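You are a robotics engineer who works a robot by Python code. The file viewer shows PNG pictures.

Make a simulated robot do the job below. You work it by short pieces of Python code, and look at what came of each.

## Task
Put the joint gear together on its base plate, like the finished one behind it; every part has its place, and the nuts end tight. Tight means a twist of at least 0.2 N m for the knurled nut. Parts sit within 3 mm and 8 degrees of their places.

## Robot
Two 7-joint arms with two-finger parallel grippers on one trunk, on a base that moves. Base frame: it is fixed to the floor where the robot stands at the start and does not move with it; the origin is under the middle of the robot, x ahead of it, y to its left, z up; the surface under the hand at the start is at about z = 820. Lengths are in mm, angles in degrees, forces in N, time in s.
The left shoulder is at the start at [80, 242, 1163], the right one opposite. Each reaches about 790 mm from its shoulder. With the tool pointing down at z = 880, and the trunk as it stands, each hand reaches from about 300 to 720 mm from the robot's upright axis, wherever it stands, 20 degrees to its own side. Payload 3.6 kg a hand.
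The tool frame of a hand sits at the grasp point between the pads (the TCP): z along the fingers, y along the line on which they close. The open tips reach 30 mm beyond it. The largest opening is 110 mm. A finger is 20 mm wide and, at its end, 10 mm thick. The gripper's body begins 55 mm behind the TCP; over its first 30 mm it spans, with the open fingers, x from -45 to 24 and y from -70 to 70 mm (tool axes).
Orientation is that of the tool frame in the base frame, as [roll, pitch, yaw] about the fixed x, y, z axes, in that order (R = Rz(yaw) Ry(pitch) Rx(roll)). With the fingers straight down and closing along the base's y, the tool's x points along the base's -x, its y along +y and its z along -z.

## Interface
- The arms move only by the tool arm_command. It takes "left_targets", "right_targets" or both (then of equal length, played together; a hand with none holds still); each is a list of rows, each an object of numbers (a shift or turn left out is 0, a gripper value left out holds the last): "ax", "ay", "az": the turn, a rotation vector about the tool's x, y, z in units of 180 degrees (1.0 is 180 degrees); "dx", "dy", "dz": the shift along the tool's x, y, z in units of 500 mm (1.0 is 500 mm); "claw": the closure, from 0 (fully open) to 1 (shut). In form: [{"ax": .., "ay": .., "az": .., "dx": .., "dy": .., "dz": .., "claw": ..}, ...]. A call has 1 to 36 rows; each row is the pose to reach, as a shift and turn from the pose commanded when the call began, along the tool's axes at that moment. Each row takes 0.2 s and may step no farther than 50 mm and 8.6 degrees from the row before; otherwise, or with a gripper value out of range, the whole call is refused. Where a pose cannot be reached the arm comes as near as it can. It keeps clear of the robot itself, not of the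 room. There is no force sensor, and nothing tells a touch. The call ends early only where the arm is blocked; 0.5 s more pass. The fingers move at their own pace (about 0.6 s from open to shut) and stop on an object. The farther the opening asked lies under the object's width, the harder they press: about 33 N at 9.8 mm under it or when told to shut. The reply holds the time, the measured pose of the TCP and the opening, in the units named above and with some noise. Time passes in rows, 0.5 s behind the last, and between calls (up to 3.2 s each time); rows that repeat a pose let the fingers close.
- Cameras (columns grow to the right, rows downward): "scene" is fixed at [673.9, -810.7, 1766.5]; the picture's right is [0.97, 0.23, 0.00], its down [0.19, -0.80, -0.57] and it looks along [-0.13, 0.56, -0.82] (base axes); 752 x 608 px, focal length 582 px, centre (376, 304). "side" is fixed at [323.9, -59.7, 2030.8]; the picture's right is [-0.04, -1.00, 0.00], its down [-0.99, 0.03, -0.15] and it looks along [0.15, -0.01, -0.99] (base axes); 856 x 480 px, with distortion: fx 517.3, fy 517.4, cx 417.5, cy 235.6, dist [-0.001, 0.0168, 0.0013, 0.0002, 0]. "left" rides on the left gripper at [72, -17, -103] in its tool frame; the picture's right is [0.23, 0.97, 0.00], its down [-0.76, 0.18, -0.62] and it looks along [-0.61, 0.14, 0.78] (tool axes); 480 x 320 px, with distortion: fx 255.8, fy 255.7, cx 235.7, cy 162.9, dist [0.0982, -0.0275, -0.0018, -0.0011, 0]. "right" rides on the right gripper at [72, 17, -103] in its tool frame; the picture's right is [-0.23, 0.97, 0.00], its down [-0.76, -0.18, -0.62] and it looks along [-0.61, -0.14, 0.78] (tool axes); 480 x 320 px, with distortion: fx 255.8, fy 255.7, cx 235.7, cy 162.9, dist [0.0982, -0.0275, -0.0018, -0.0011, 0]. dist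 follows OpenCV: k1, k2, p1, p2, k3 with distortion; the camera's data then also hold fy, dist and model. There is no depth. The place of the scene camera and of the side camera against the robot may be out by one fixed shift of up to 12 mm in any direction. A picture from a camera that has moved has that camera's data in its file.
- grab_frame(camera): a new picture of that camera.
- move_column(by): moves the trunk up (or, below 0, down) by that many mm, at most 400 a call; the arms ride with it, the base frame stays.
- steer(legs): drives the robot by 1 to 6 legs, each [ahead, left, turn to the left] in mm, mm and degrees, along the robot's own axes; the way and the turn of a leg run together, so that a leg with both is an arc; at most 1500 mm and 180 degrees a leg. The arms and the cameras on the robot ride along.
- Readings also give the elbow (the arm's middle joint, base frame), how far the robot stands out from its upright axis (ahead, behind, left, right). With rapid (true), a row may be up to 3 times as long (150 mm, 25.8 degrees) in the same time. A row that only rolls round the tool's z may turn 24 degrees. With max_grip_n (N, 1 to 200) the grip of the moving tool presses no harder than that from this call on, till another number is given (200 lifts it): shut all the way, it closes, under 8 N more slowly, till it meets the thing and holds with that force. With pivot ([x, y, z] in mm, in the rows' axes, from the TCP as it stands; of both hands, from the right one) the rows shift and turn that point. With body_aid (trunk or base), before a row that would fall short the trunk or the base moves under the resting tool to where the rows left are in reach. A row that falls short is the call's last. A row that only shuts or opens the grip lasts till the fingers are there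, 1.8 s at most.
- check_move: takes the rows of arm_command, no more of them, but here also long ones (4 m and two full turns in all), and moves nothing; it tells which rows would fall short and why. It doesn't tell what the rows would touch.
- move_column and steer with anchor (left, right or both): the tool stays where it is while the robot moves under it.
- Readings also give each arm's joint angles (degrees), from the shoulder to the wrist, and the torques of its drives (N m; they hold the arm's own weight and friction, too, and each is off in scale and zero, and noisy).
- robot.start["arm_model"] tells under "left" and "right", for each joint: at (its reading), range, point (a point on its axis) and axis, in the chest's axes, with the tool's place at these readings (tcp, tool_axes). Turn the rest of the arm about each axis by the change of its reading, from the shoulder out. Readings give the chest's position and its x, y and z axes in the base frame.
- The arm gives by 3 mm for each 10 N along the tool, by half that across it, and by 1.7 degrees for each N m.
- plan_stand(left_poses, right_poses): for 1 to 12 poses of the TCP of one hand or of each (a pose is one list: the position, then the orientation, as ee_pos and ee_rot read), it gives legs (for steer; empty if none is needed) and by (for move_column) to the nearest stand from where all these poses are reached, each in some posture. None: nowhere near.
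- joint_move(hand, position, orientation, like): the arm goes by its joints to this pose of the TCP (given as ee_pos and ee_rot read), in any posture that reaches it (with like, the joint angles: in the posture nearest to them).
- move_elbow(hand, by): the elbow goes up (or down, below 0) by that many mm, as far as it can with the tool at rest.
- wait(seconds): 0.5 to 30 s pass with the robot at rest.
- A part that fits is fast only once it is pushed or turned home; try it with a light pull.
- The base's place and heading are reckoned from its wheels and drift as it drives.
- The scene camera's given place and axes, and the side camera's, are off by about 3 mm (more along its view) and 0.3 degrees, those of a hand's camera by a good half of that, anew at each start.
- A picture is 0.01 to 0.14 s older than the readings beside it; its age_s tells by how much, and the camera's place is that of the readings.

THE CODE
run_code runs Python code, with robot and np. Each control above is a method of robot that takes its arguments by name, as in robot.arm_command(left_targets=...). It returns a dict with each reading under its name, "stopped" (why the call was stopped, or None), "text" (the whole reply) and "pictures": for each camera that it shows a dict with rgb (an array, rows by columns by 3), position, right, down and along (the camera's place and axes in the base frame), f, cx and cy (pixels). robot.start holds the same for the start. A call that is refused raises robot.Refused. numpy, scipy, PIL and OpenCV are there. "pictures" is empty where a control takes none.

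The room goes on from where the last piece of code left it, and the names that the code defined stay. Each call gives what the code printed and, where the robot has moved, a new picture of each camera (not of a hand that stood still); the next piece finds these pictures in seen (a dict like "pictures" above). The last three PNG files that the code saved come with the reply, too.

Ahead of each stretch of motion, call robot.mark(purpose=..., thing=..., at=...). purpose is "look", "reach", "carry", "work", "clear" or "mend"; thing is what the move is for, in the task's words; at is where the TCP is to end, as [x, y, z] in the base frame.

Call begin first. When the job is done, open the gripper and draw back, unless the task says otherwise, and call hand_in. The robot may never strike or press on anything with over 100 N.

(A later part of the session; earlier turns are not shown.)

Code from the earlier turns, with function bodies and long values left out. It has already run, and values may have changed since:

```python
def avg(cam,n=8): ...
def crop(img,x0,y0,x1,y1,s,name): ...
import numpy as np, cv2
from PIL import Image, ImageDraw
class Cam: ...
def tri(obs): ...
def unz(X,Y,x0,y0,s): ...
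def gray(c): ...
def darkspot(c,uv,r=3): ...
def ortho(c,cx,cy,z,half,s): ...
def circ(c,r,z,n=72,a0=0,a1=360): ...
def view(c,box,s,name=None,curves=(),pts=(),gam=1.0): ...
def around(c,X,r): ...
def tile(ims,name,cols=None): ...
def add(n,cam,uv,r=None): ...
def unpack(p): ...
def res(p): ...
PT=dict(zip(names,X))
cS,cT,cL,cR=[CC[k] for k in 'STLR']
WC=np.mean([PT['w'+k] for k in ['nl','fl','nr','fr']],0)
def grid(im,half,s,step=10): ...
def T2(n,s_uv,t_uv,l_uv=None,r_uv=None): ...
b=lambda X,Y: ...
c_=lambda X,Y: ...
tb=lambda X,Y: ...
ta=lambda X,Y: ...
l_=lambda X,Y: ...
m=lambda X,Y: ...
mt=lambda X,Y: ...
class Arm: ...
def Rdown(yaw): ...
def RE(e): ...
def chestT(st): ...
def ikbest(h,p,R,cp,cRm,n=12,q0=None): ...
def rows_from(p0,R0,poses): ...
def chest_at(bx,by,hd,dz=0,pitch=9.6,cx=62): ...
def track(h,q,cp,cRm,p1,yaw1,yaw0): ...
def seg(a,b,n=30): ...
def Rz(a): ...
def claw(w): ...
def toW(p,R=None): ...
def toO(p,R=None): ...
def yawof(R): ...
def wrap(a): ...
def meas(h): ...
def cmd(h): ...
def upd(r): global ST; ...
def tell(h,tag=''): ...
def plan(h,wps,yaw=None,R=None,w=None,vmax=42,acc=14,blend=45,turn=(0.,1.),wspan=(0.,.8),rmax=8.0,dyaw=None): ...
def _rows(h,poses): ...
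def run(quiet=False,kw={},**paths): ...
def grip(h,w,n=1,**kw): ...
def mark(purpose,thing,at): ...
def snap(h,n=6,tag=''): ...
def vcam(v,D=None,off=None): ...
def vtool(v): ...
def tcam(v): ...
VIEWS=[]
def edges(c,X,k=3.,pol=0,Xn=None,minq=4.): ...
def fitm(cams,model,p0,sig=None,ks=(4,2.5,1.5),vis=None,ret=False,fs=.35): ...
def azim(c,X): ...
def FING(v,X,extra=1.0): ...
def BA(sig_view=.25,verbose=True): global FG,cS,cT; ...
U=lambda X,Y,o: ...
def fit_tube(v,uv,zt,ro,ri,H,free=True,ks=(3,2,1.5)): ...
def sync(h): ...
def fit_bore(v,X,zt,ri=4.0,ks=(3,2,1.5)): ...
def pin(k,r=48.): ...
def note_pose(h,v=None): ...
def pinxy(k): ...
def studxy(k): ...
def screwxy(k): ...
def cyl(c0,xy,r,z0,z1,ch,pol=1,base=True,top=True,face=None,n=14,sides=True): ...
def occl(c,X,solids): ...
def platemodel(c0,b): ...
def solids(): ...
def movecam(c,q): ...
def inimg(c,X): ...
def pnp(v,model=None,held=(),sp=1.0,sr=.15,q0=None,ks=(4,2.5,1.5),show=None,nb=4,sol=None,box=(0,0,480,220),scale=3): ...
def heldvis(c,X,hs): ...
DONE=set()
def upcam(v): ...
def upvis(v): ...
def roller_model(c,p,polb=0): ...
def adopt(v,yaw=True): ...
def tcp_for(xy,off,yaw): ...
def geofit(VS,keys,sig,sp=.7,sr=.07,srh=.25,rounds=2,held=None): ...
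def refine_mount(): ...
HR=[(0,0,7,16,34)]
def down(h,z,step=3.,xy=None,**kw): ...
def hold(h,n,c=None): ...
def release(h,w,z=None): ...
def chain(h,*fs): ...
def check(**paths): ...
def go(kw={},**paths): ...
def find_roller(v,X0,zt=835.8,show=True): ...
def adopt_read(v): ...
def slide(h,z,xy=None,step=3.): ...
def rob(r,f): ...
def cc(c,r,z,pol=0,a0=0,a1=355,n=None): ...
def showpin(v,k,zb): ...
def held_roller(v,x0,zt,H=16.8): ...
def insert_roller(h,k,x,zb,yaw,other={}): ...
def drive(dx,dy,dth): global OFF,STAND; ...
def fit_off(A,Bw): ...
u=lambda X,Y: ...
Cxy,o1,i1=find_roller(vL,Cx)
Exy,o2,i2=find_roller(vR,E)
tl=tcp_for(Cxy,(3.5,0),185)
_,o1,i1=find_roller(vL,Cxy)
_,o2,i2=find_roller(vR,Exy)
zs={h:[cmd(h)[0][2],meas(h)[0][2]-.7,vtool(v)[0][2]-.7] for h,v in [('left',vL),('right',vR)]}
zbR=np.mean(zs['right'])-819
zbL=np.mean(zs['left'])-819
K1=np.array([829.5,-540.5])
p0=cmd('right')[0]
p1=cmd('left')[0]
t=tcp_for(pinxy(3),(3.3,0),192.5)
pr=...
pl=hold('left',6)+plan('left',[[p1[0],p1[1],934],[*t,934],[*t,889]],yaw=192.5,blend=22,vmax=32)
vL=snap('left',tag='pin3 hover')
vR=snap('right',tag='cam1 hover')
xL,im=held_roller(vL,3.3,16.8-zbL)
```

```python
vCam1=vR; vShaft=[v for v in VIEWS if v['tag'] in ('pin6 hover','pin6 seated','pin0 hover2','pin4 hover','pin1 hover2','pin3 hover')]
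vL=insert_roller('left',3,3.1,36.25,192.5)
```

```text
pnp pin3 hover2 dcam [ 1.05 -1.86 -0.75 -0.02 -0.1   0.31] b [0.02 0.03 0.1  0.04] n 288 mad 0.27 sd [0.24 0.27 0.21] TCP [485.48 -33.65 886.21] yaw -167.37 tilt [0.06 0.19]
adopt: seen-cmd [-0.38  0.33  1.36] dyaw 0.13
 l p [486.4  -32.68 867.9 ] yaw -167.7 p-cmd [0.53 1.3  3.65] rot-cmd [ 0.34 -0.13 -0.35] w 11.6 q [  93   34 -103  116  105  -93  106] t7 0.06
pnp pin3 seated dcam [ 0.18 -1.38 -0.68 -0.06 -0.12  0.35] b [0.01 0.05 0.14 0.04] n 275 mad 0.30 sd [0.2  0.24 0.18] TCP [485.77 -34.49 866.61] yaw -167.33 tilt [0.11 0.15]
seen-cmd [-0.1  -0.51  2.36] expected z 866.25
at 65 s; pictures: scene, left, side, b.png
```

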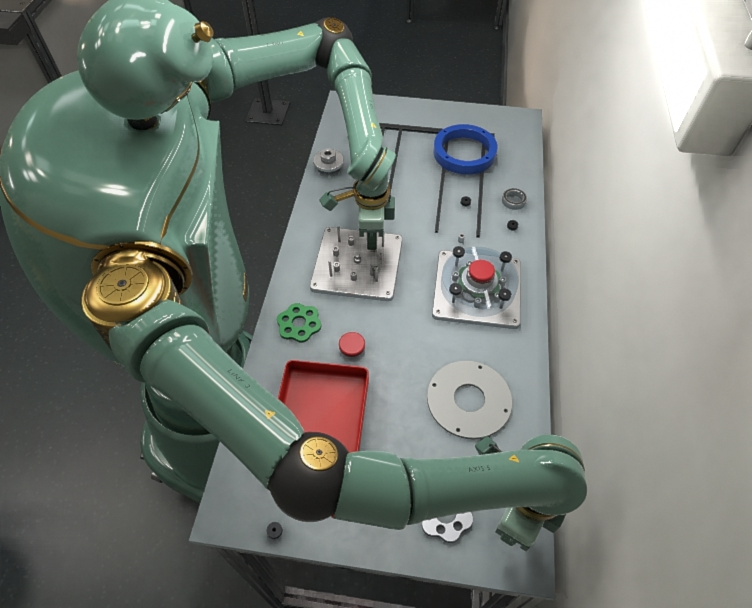

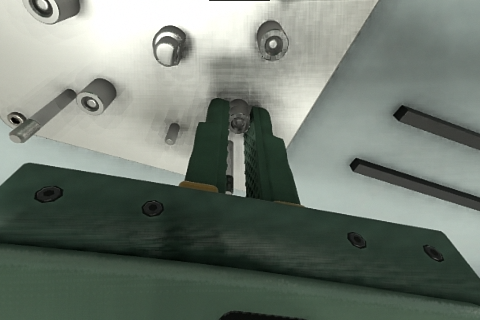

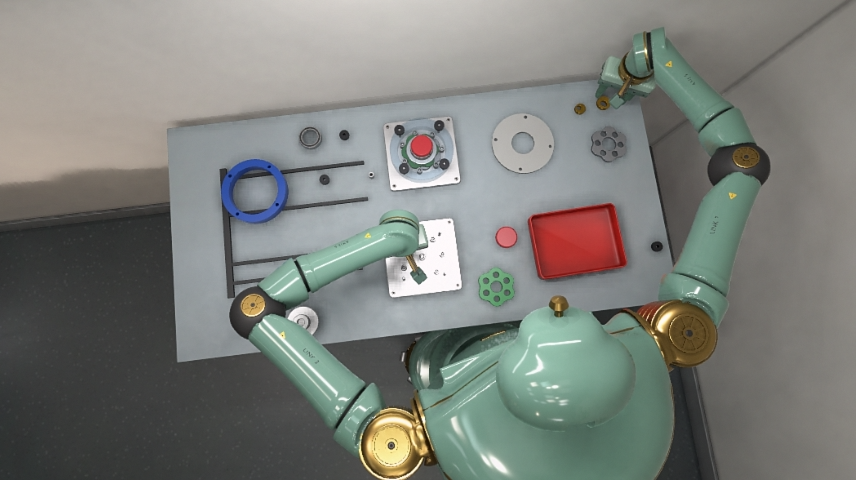

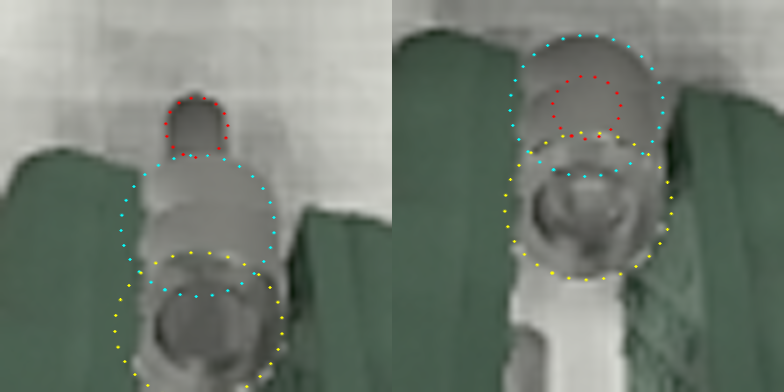

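```python
DONE.add(3)
def dcurve(xy,r,f,ang,z,pol,n=30,nf=10,m=12,arc=True,flat=True):
    b=np.degrees(np.arccos(np.clip(f/r,-1,1))); out=[]
    if arc: out.append(cc(xy,r,z,pol,ang+b+m,ang+360-b-m,n))
    if flat:
        e=np.array([np.cos(np.radians(ang)),np.sin(np.radians(ang)),0]); t=np.array([-e[1],e[0],0]); L=np.sqrt(max(r*r-f*f,.1))*.75; o=np.array([xy[0],xy[1],z])+e*f
        X=seg(o-t*L,o+t*L,nf); out.append((X,X+e*.1,pol))
    return out
yel=lambda G:(G[...,0]*.8+G[...,1]*.3-G[...,2]*.9)
yin=lambda G:-yel(G)
def cam_model(c,p,sgn,ztab=819.):
    x,y,ang,Rc,e,rh,fh,H=p; u=np.array([np.cos(np.radians(ang)),np.sin(np.radians(ang))]); hc=np.array([x,y])-sgn*e*u; az=azim(c,[x,y])
    return [cc((x,y),Rc-.15,ztab+H-.2,yin,az+100,az+260,24),cc((x,y),Rc-.15,ztab+.2,yin,az-70,az+70,20),cc((x,y),Rc-.5,ztab+H,-1,az-60,az+60,16)]+dcurve(hc,rh,fh,ang,ztab+H,yel)
c=vcam(vCam1); ims=[]; CAMS={}
for nm,p0,sgn in [('big',[829.5,-540,163,16,3.5,8.3,5,7],-1),('small',[817,-481.5,-121,13,3.5,6.3,3.5,7],1)]:
    p,i=fitm([c],lambda p:cam_model(c,p,sgn),p0,[9,9,15,2,2,2,2,3],(5,3,2,1.5),ret=True); print(nm,p,i['n'],round(i['mad'],2)); CAMS[nm]=p
    ims.append(view(c,around(c,[p[0],p[1],824],36),7,None,[m[0] for m in cam_model(c,p,sgn)],gam=.7))
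tile(ims,'a.png')
def shaft_curves(p):
    r1,f1,z1,r2,f2,z2,ang=p
    return [(np.vstack([m[0] for m in dcurve(WC[:2],r,f,ang,z,0,m=0,n=26,nf=7)]),col) for r,f,z,col in [(r1,f1,830,(255,0,0)),(r1,f1,830+z1,(0,255,255)),(r2,f2,830+z2,(255,255,0))]]
tile([view(v['cam'],around(v['cam'],[*WC[:2],838],24),9,None,shaft_curves([7.8,5,8,5.8,3.5,16,94.85]),gam=.8) for v in vShaft],'b.png',3)
```

```text
big [ 831.3  -540.63  160.52   17.19    3.79    8.75    5.47    0.3 ] 98 0.12
small [ 818.33 -479.88 -116.97   13.3     3.8     6.26    4.39    0.63] 88 0.09
at 65 s; pictures: a.png, b.png
```

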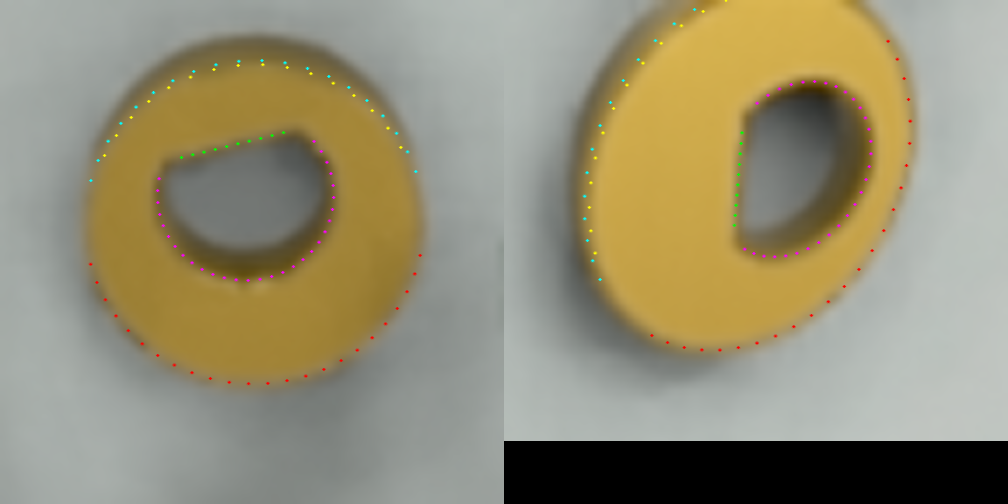

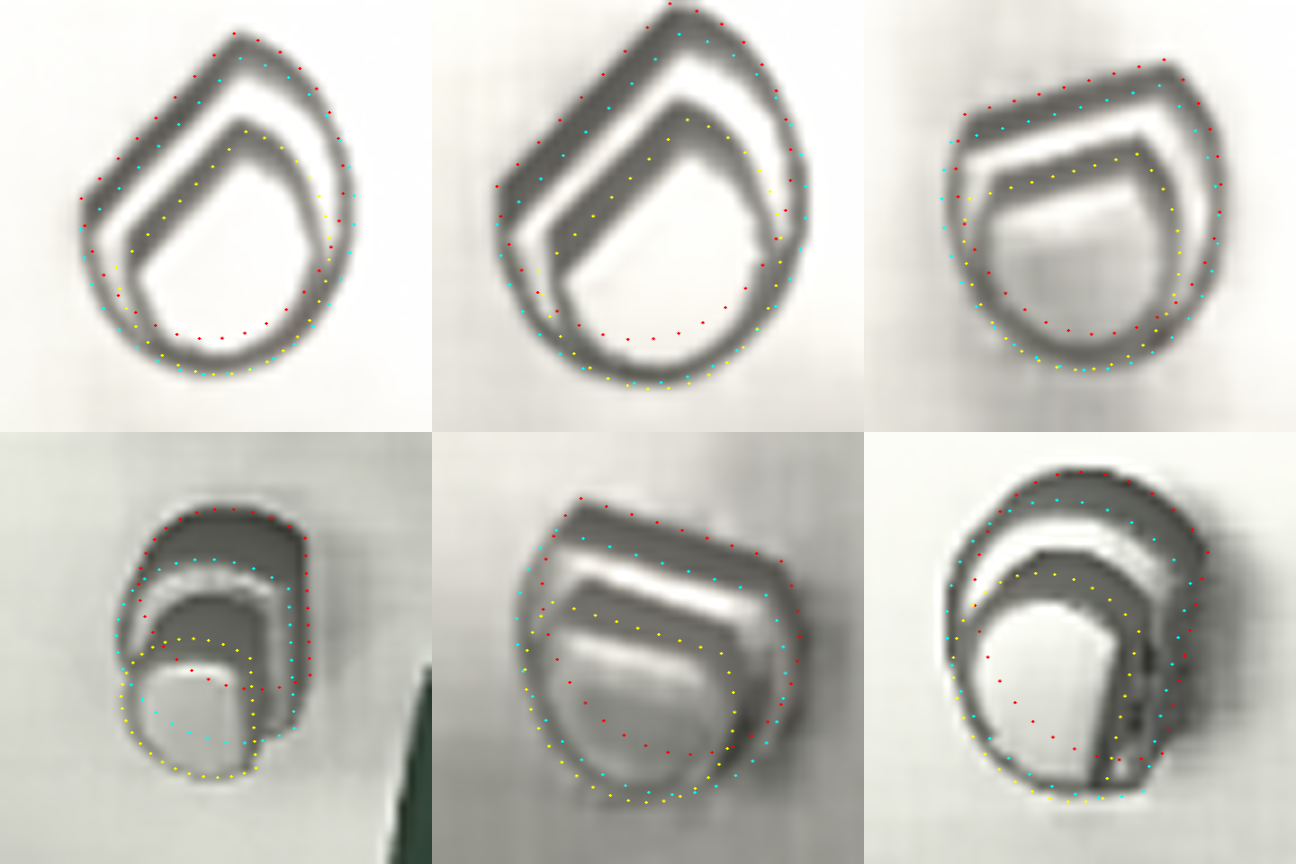

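```python
blu=lambda G:G[...,2]
def cam_model(c,p,sgn,ztab=819.):
    x,y,ang,Rc,e,rh,fh,H=p; u=np.array([np.cos(np.radians(ang)),np.sin(np.radians(ang))]); hc=np.array([x,y])-sgn*e*u; az=azim(c,[x,y])
    return [cc((x,y),Rc-.15,ztab+H-.4,blu,az+100,az+260,24),cc((x,y),Rc-.15,ztab+.4,blu,az-70,az+70,20)]+dcurve(hc,rh,fh,ang,ztab+H,yel)
c=vcam(vCam1); ims=[]
for nm,p0,sgn in [('big',[829,-540,161,16.5,3.6,8.5,5.3,7.5],-1),('small',[817,-481,-118,13,3.6,6,4,7.5],1)]:
    p,i=fitm([c],lambda p:cam_model(c,p,sgn),p0,[9,9,15,2,2,2,2,2],(4,3,2,1.5),ret=True); print(nm,p,i['n'],round(i['mad'],2)); CAMS[nm]=p
    ims.append(view(c,around(c,[p[0],p[1],824],36),6,None,[m[0] for m in cam_model(c,p,sgn)],gam=.7))
D=PT['rolD'][:2]; p0=cmd('left')[0]
mark('reach','last roller',[*D,853])
go(left=chain('left',lambda:release('left',22,866.4),lambda:plan('left',[[p0[0],p0[1],940],[*D,940],[*D,888]],yaw=196,w=27,wspan=(.25,.7),blend=24,vmax=34,turn=(.2,.9))))
vL=snap('left',tag='rolD hover'); Dxy,o,im=find_roller(vL,D); tile(ims+[im],'a.png')
```

```text
big [ 828.74 -539.14  158.67   16.66    4.05    8.35    5.24    7.91] 84 0.11
small [ 816.47 -480.64 -116.92   13.45    3.73    6.04    4.24    6.57] 75 0.11
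 l p [667.34  33.34 890.  ] yaw -164.7 p-cmd [ 2.44 -1.01  2.  ] rot-cmd [ 0.37 -0.21 -0.72] w 26.8 q [ 93  18 -95  64 117 -97  73] t7 0.1
rolD hover roller [664.87  34.09   3.79] score 54 in tool (z up) [  0.97   0.5  -52.88]
at 68 s; pictures: scene, left, side, a.png
```

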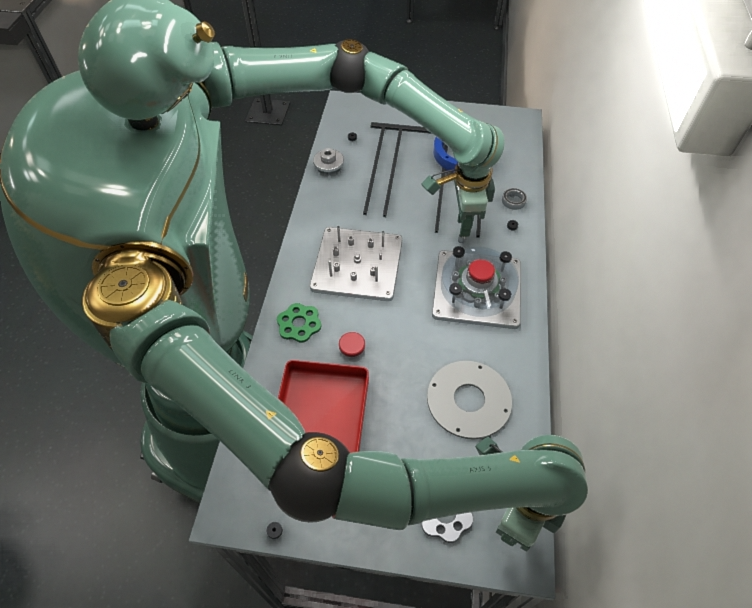

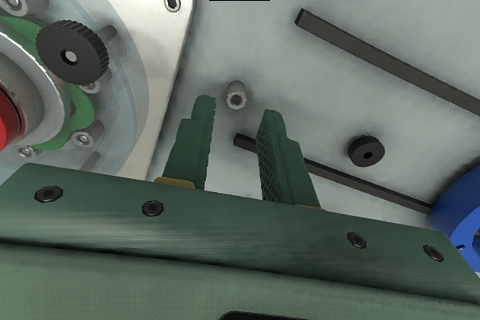

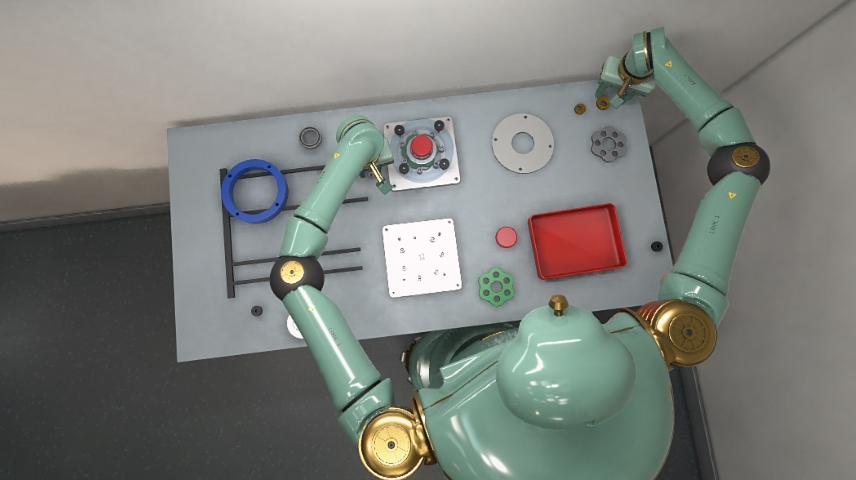

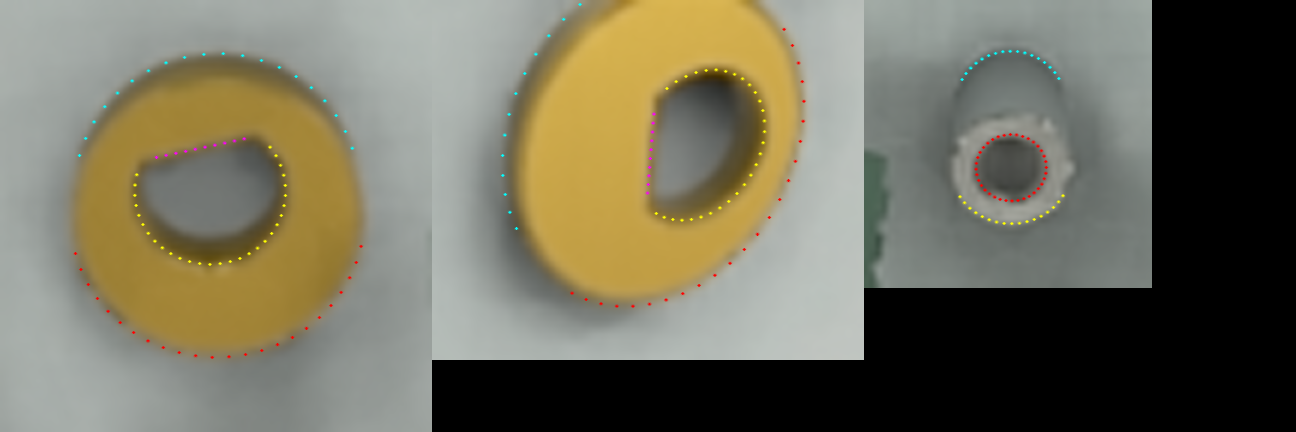

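```python
adopt_read(vL); adopt_read(vCam1); K=CAMS['big']
mark('reach','last roller (left) and large cam (right)',[K[0],K[1],851])
run(left=plan('left',[[*Dxy,870],[*Dxy,853]],yaw=196,vmax=14,acc=8),right=plan('right',[[K[0],K[1],868],[K[0],K[1],851]],yaw=159.5,vmax=14,acc=8))
vL=snap('left',tag='rolD low'); vR=snap('right',tag='cam1 low')
_,oD,i1=find_roller(vL,Dxy)
zs={h:[cmd(h)[0][2],meas(h)[0][2]-.7,vtool(v)[0][2]-.7] for h,v in [('left',vL),('right',vR)]}; print(zs)
def fit_cam(v,nm,zb,p0,free=False):
    c=upcam(v); sgn=-1 if nm=='big' else 1; q=CAMS[nm].copy(); q[:3]=p0
    p,i=fitm([c],lambda p:cam_model(c,p,sgn,-zb),q,[5,5,10]+([1,1,1,1,1] if free else [.1,.05,.1,.1,.1]),(4,3,2,1.2),ret=True,vis=upvis(v)); print(v['tag'],nm,p,i['n'],round(i['mad'],2))
    return p,view(c,around(c,[p[0],p[1],-zb+4],42),6,None,[m[0] for m in cam_model(c,p,sgn,-zb)],gam=.7)
pc,i2=fit_cam(vR,'big',np.mean(zs['right'])-819,[0,0,0],True); tile([i1,i2],'a.png')
```

```text
l p [663.74  32.65 854.2 ] yaw -164.1 p-cmd [-1.14 -1.44  1.2 ] rot-cmd [ 0.34 -0.11 -0.12] w 26.8 q [ 90  18 -96  63 113 -93  72] t7 0.14
 r p [ 828.03 -538.5   853.1 ] yaw 159.5 p-cmd [-0.71  0.64  2.1 ] rot-cmd [ 0.23 -0.51 -0.02] w 47.6 q [  94   51 -107   58 -105   83 -159] t7 -0.05
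rolD low roller [665.47  33.11   3.96] score 46 in tool (z up) [ -2.85   0.02 -18.24]
{'left': [np.float64(852.9999999999998), np.float64(853.4999999999999), np.float64(853.3347602841843)], 'right': [np.float64(850.9999999999998), np.float64(852.3999999999999), np.float64(852.9161119904453)]}
cam1 low big [ 0.16 -0.73 -1.08 16.48  4.05  8.28  5.12  8.05] 84 0.13
at 70 s; pictures: scene, right, left, side, a.png
```

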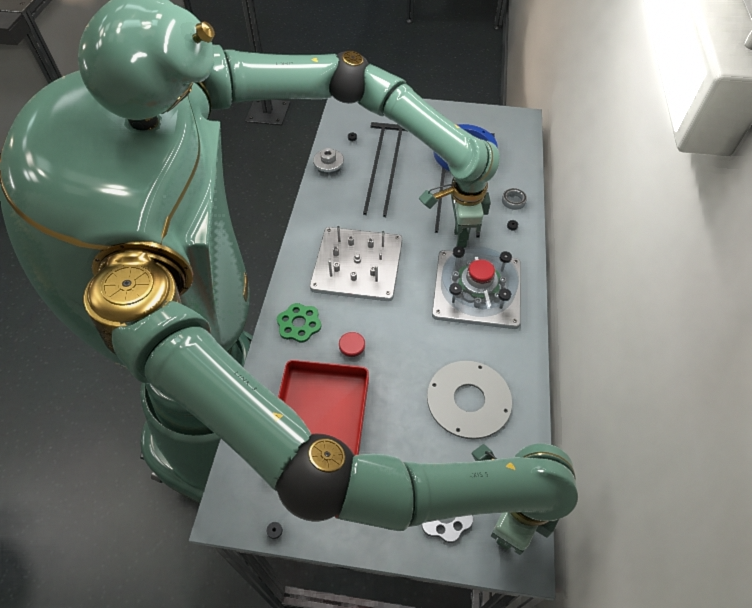

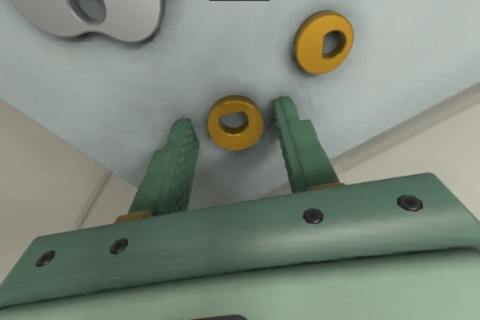

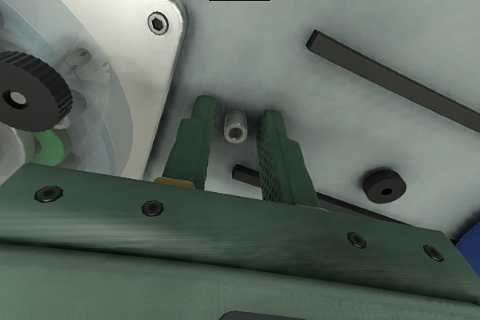

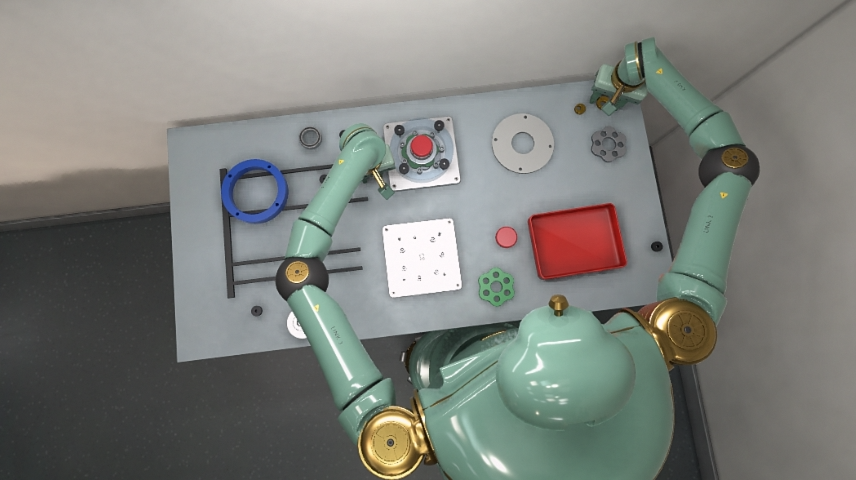

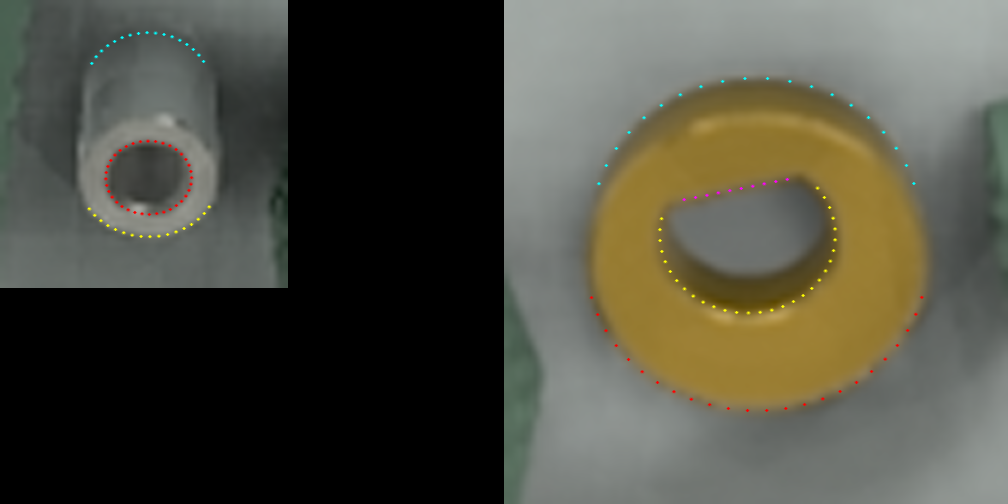

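```python
CAMS['big'][3:]=[16.5,4.0,8.28,5.15,8.0]
run(left=hold('left',1,1.0),right=hold('right',1,1.0))
for h in zs: zs[h].append(meas(h)[0][2]-.7)
zbR=np.mean(zs['right'])-819; zbL=np.mean(zs['left'])-819; print(zbR,zbL)
vR=snap('right',tag='cam1 held'); pc,i2=fit_cam(vR,'big',zbR,[pc[0],0,pc[2]])
p1=cmd('left')[0]; t=tcp_for(pinxy(2),(-2.8,0),198)
mark('carry','last roller',[*t,864])
go(left=plan('left',[[p1[0],p1[1],938],[*t,938],[*t,888]],yaw=198,blend=22,vmax=32))
vL=snap('left',tag='pin2 hover'); c=pnp(vL,held=[(-2.8,0,7,17,35)],sp=2,sr=.15,ks=(7,4,2,1.5),show='a.png',box=(0,0,480,200),scale=2.5); adopt(vL)
xL,im=held_roller(vL,-2.8,16.8-zbL); tile([i2,im],'b.png')
```

```text
l p [663.64  33.45 854.7 ] yaw -164.1 p-cmd [-1.24 -0.64  1.7 ] rot-cmd [ 0.34 -0.11 -0.12] w 11.7 q [ 89  18 -95  63 113 -93  72] t7 0.04
 r p [ 827.53 -538.5   853.1 ] yaw 159.5 p-cmd [-1.21  0.64  2.1 ] rot-cmd [ 0.23 -0.51 -0.02] w 32.1 q [  94   51 -107   58 -105   83 -159] t7 -0.06
33.17902799761123 34.45869007104602
cam1 held big [-0.05 -0.1  -0.55 16.46  3.99  8.27  5.14  7.99] 78 0.17
 l p [509.52 -67.53 886.  ] yaw -162.1 p-cmd [ 0.72 -1.76 -2.  ] rot-cmd [ 0.13 -0.06 -0.12] w 11.7 q [  97   27 -103  112  110  -93  114] t7 0.04
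pnp pin2 hover dcam [ 0.3  -0.41 -0.31 -0.08 -0.22  0.3 ] b [0.09 0.05 0.15 0.02] n 316 mad 0.27 sd [0.33 0.28 0.18] TCP [508.84 -68.42 885.6 ] yaw -161.70 tilt [0.35 0.08]
a.png origin 0 0 scale 2.5
adopt: seen-cmd [ 0.03 -2.65 -2.4 ] dyaw 0.30
held [-2.23  0.  ] 18 0.24
at 73 s; pictures: scene, right, left, side, a.png, b.png
```

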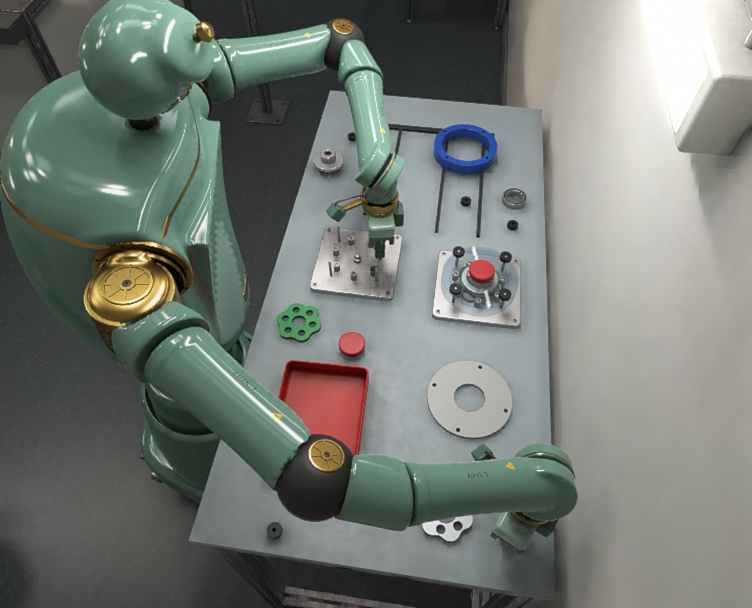

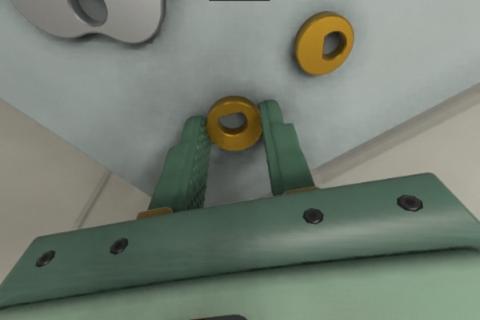

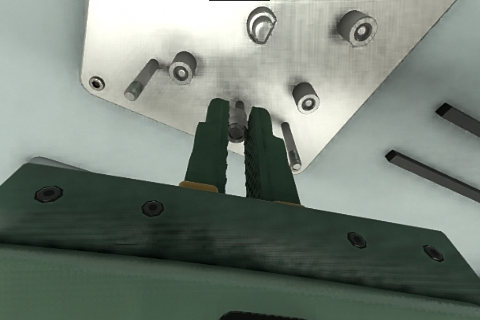

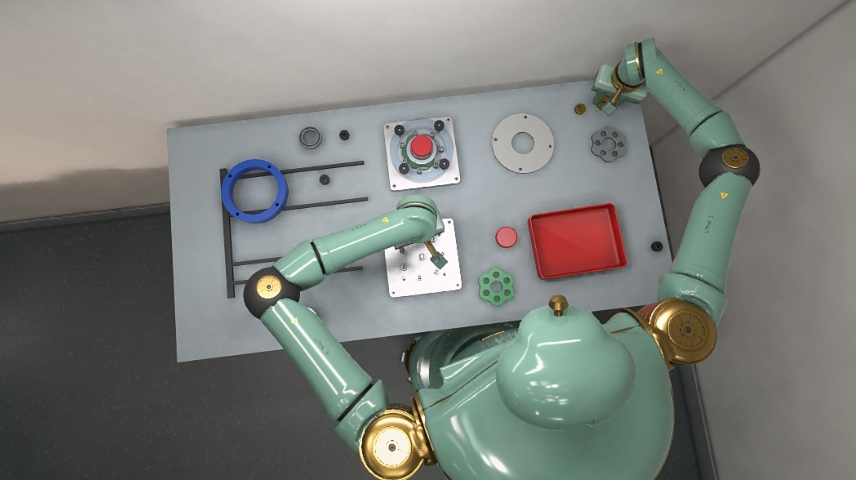

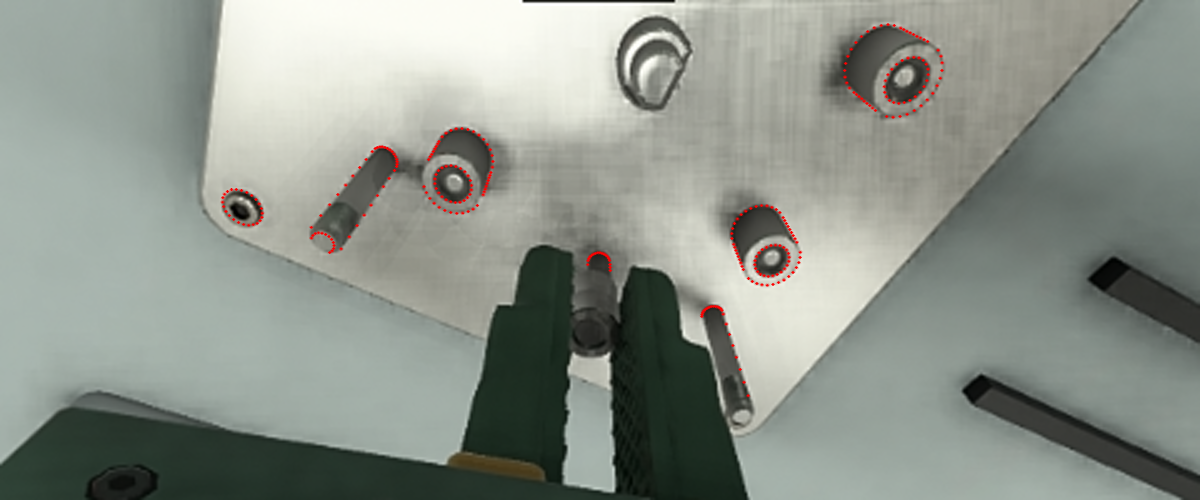

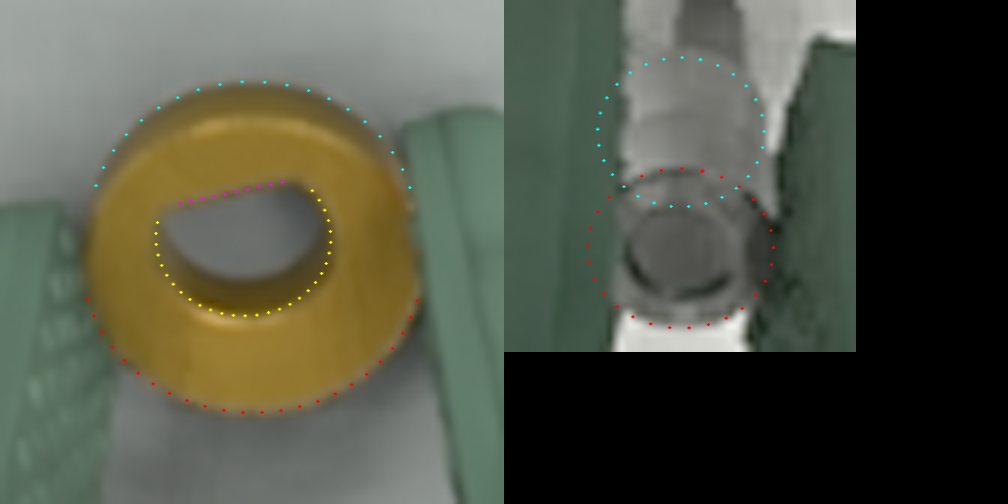

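```python
vL=insert_roller('left',2,-2.5,34.5,198)
```

```text
pnp pin2 hover2 dcam [-0.45 -1.24 -0.53 -0.14 -0.15  0.32] b [0.05 0.04 0.14 0.02] n 299 mad 0.29 sd [0.28 0.25 0.17] TCP [508.4  -64.75 883.73] yaw -162.16 tilt [0.18 0.14]
adopt: seen-cmd [-0.7   0.93  0.63] dyaw -0.16
 l p [510.63 -65.33 866.4 ] yaw -162.5 p-cmd [1.54 0.35 3.9 ] rot-cmd [ 0.06 -0.19 -0.36] w 11.7 q [  94   27 -104  110  106  -91  112] t7 0.03
pnp pin2 seated dcam [-0.51 -1.01 -1.33 -0.14 -0.19  0.25] b [0.06 0.07 0.17 0.02] n 285 mad 0.30 sd [0.24 0.22 0.14] TCP [509.9  -65.51 863.87] yaw -162.19 tilt [0.26 0.04]
seen-cmd [0.81 0.16 1.37] expected z 864.5
at 76 s; pictures: scene, left, side, b.png
```

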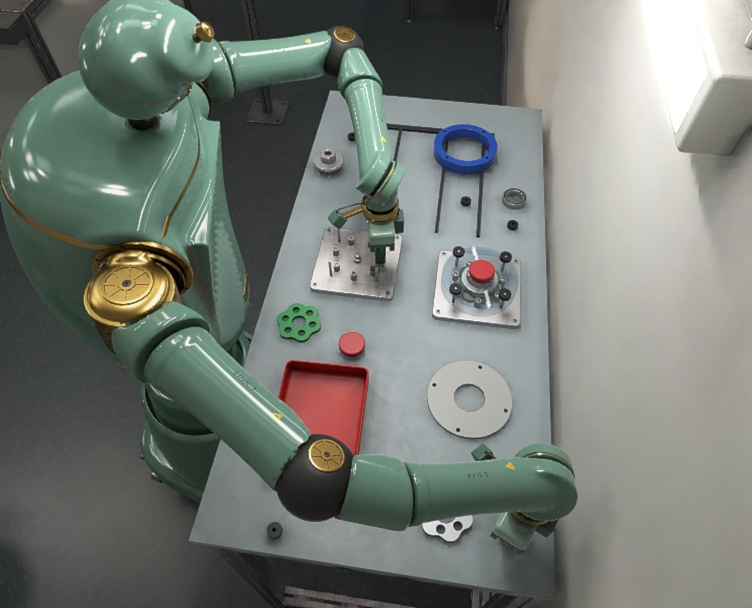

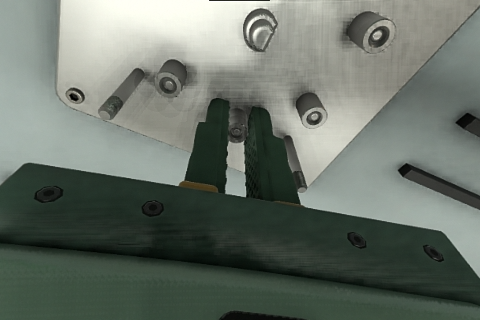

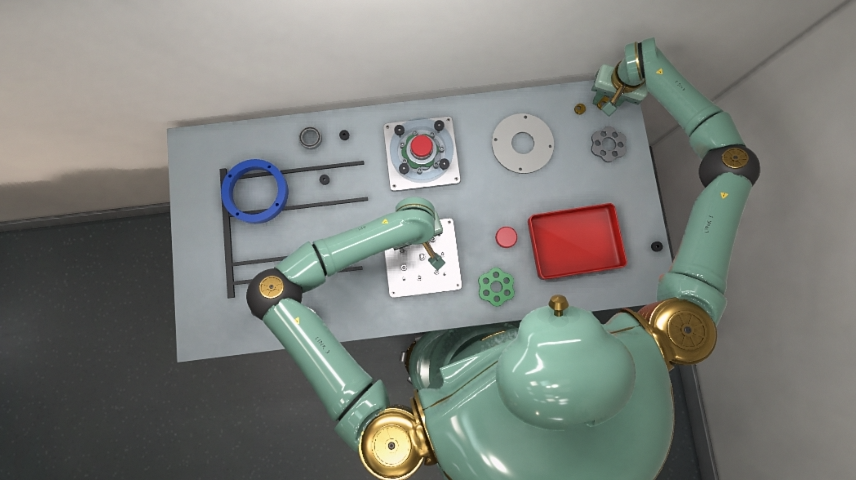

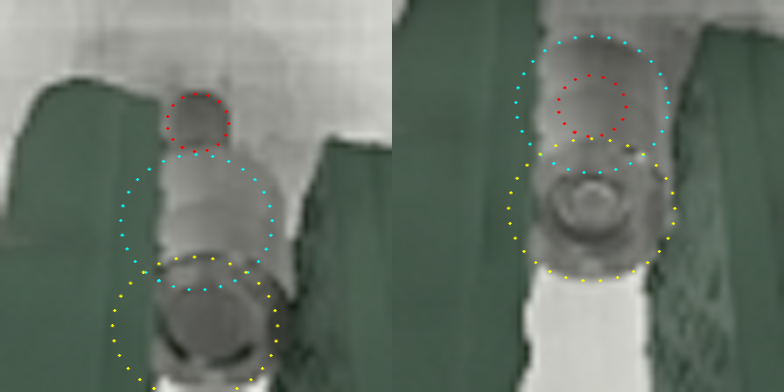

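```python
DONE.add(2)
p0=cmd('left')[0]; FL=PT['flange'][:2]
mark('reach','output flange',[*FL,875])
go(left=chain('left',lambda:release('left',22,864),lambda:plan('left',[[p0[0],p0[1],935],[455,35,935],[432,72,888]],yaw=226,blend=26,vmax=32,turn=(.2,.9))))
vF1=snap('left',12,tag='flange side'); c=vcam(vF1)
view(c,around(c,[*FL,836],70),8,'a.png',gam=.55)
```

```text
l p [434.83  74.43 890.7 ] yaw -134.5 p-cmd [2.83 2.43 2.7 ] rot-cmd [ 0.14  0.   -0.52] w 21.7 q [ 101   57 -108  127  107  -91  125] t7 0.13
a.png origin 287 94 scale 8
at 79 s; pictures: scene, left, side, a.png
```

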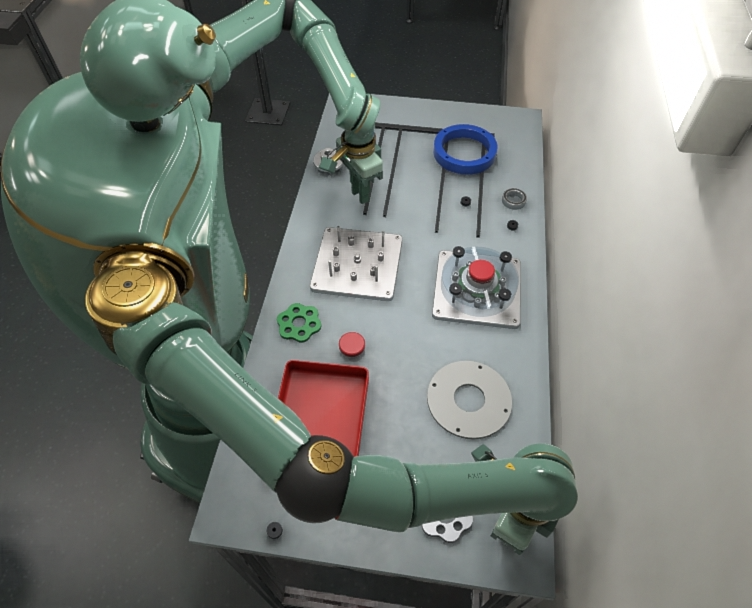

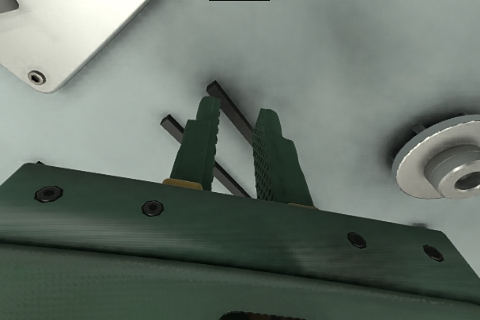

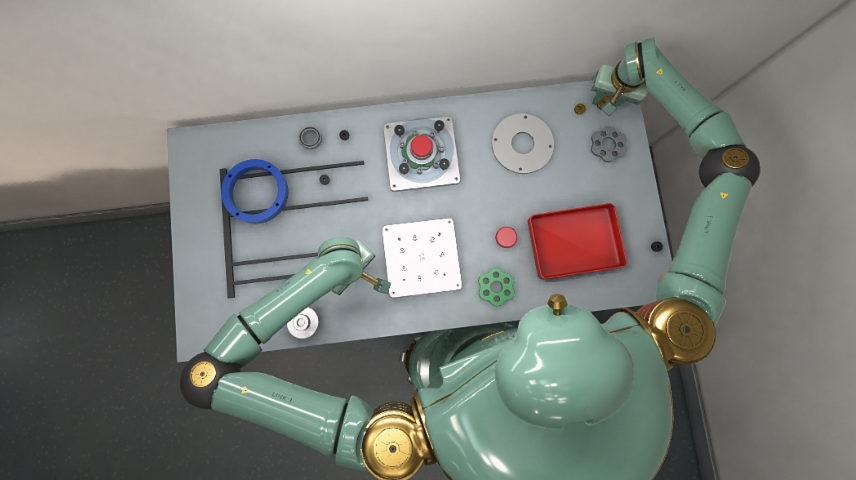

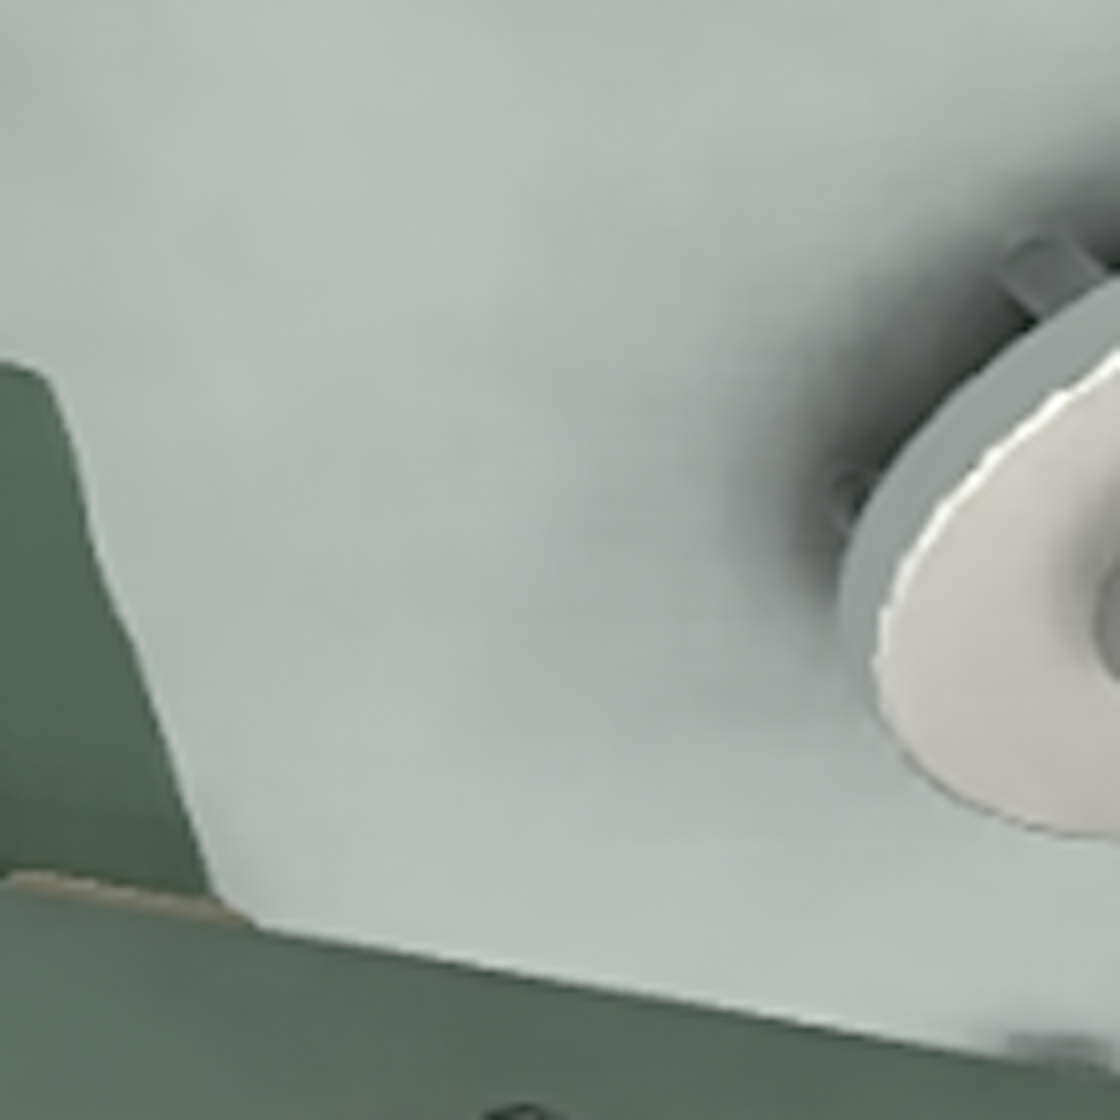

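```python
def fixed(n=6):
    a,_=avg('scene',n); b_,_=avg('side',n); return Cam(a,cS.p,cS.R),Cam(b_,cT.p,cT.R)
s1,t1=fixed()
def diffim(c,c0):
    a=c.f32.mean(-1); b_=c0.f32.mean(-1); g=np.median(a)/np.median(b_); return np.clip(np.abs(a-b_*g)*4,0,255).astype(np.uint8)
d=diffim(t1,cT)[70:370,160:690]; Image.fromarray(cv2.resize(d,None,fx=2,fy=2)).save('b.png')
c=vcam(vF1); uv=darkspot(c,(470,181),9); X=c.onz(np.array([470.5,181.]),857.5); print('flange top',X,t1.proj(X),s1.proj(X),'was',PT['flange'])
tile([view(c,(370,95,480,215),8,None,gam=.55),view(t1,(280,300,325,345),10,None,pts=[X])],'a.png')
```

```text
Traceback (most recent call last):
  File "code56", line 8, in <module>
    c=vcam(vF1); uv=darkspot(c,(470,181),9); X=c.onz(np.array([470.5,181.]),857.5); print('flange top',X,t1.proj(X),s1.proj(X),'was',PT['flange'])
                    ~~~~~~~~^^^^^^^^^^^^^^^
IndexError: index 480 is out of bounds for axis 1 with size 480
at 79 s; pictures: b.png
```

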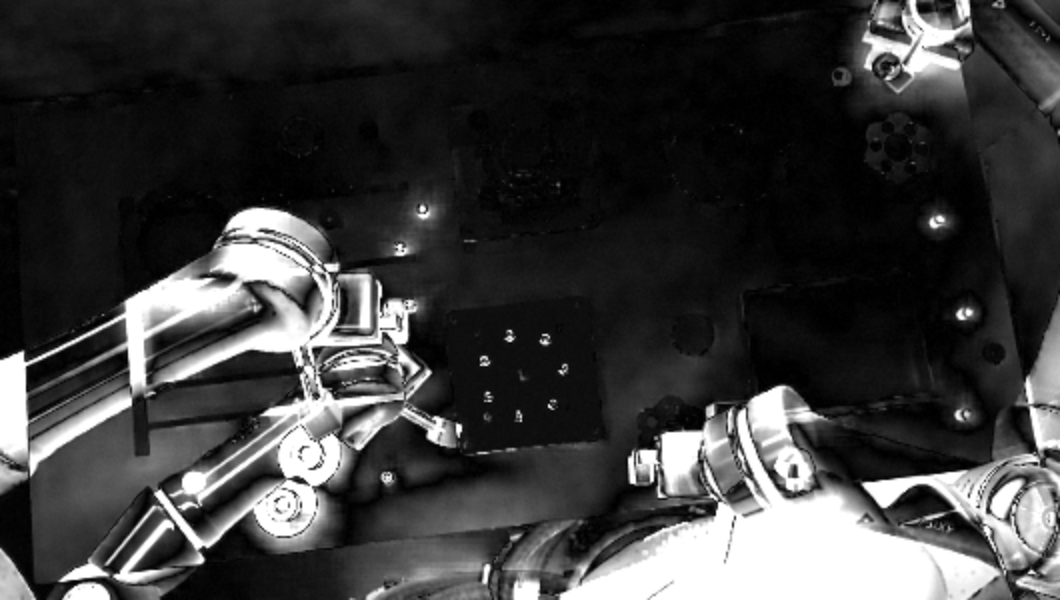

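```python
c=vcam(vF1); X=c.onz(np.array([470.,181.]),857.5); print('flange top',X,t1.proj(X),'was',PT['flange'])
def fl_model(c,p,ztab=819.):
    x,y,Rf,zb,zt,Rb,zh,rb=p; az=azim(c,[x,y]); xy=(x,y)
    return [cc(xy,Rf-.1,ztab+zb+.2,0,az-75,az+75,30),cc(xy,Rf-.15,ztab+zt-.3,0,az+105,az+255,30),cc(xy,Rb,ztab+zt,1,az-70,az+70,20),cc(xy,Rb-.2,ztab+zh-.4,0,az+110,az+250,20),cc(xy,rb,ztab+zh,1,0,350,30),cc(xy,Rf-.5,ztab+zt,-1,az-70,az+70,24)]
vA=[v for v in VIEWS if v['tag'] in ('rolA hover',)][0]
p0=[X[0],X[1],35,15,21,16.5,38,8]
p,i=fitm([c],lambda p:fl_model(c,p),p0,[9,9,3,3,3,3,3,2],(6,4,3,2,1.5),ret=True); print(p,i['n'],i['mad']); FLG=p
im1=view(c,(370,95,480,215),8,None,[m[0] for m in fl_model(c,p)],gam=.55)
ca=vcam(vA); im2=view(ca,(350,0,480,80),6,None,[m[0] for m in fl_model(ca,p)],gam=.55)
tile([im1,im2],'a.png')
```

```text
flange top [325.01 198.79 857.5 ] [299.11 322.32] was [381.56 167.14 857.69]
[324.41 200.49  37.05  18.99  18.83  18.29  36.92   8.33] 105 0.15923247526642145
at 79 s; pictures: a.png
```

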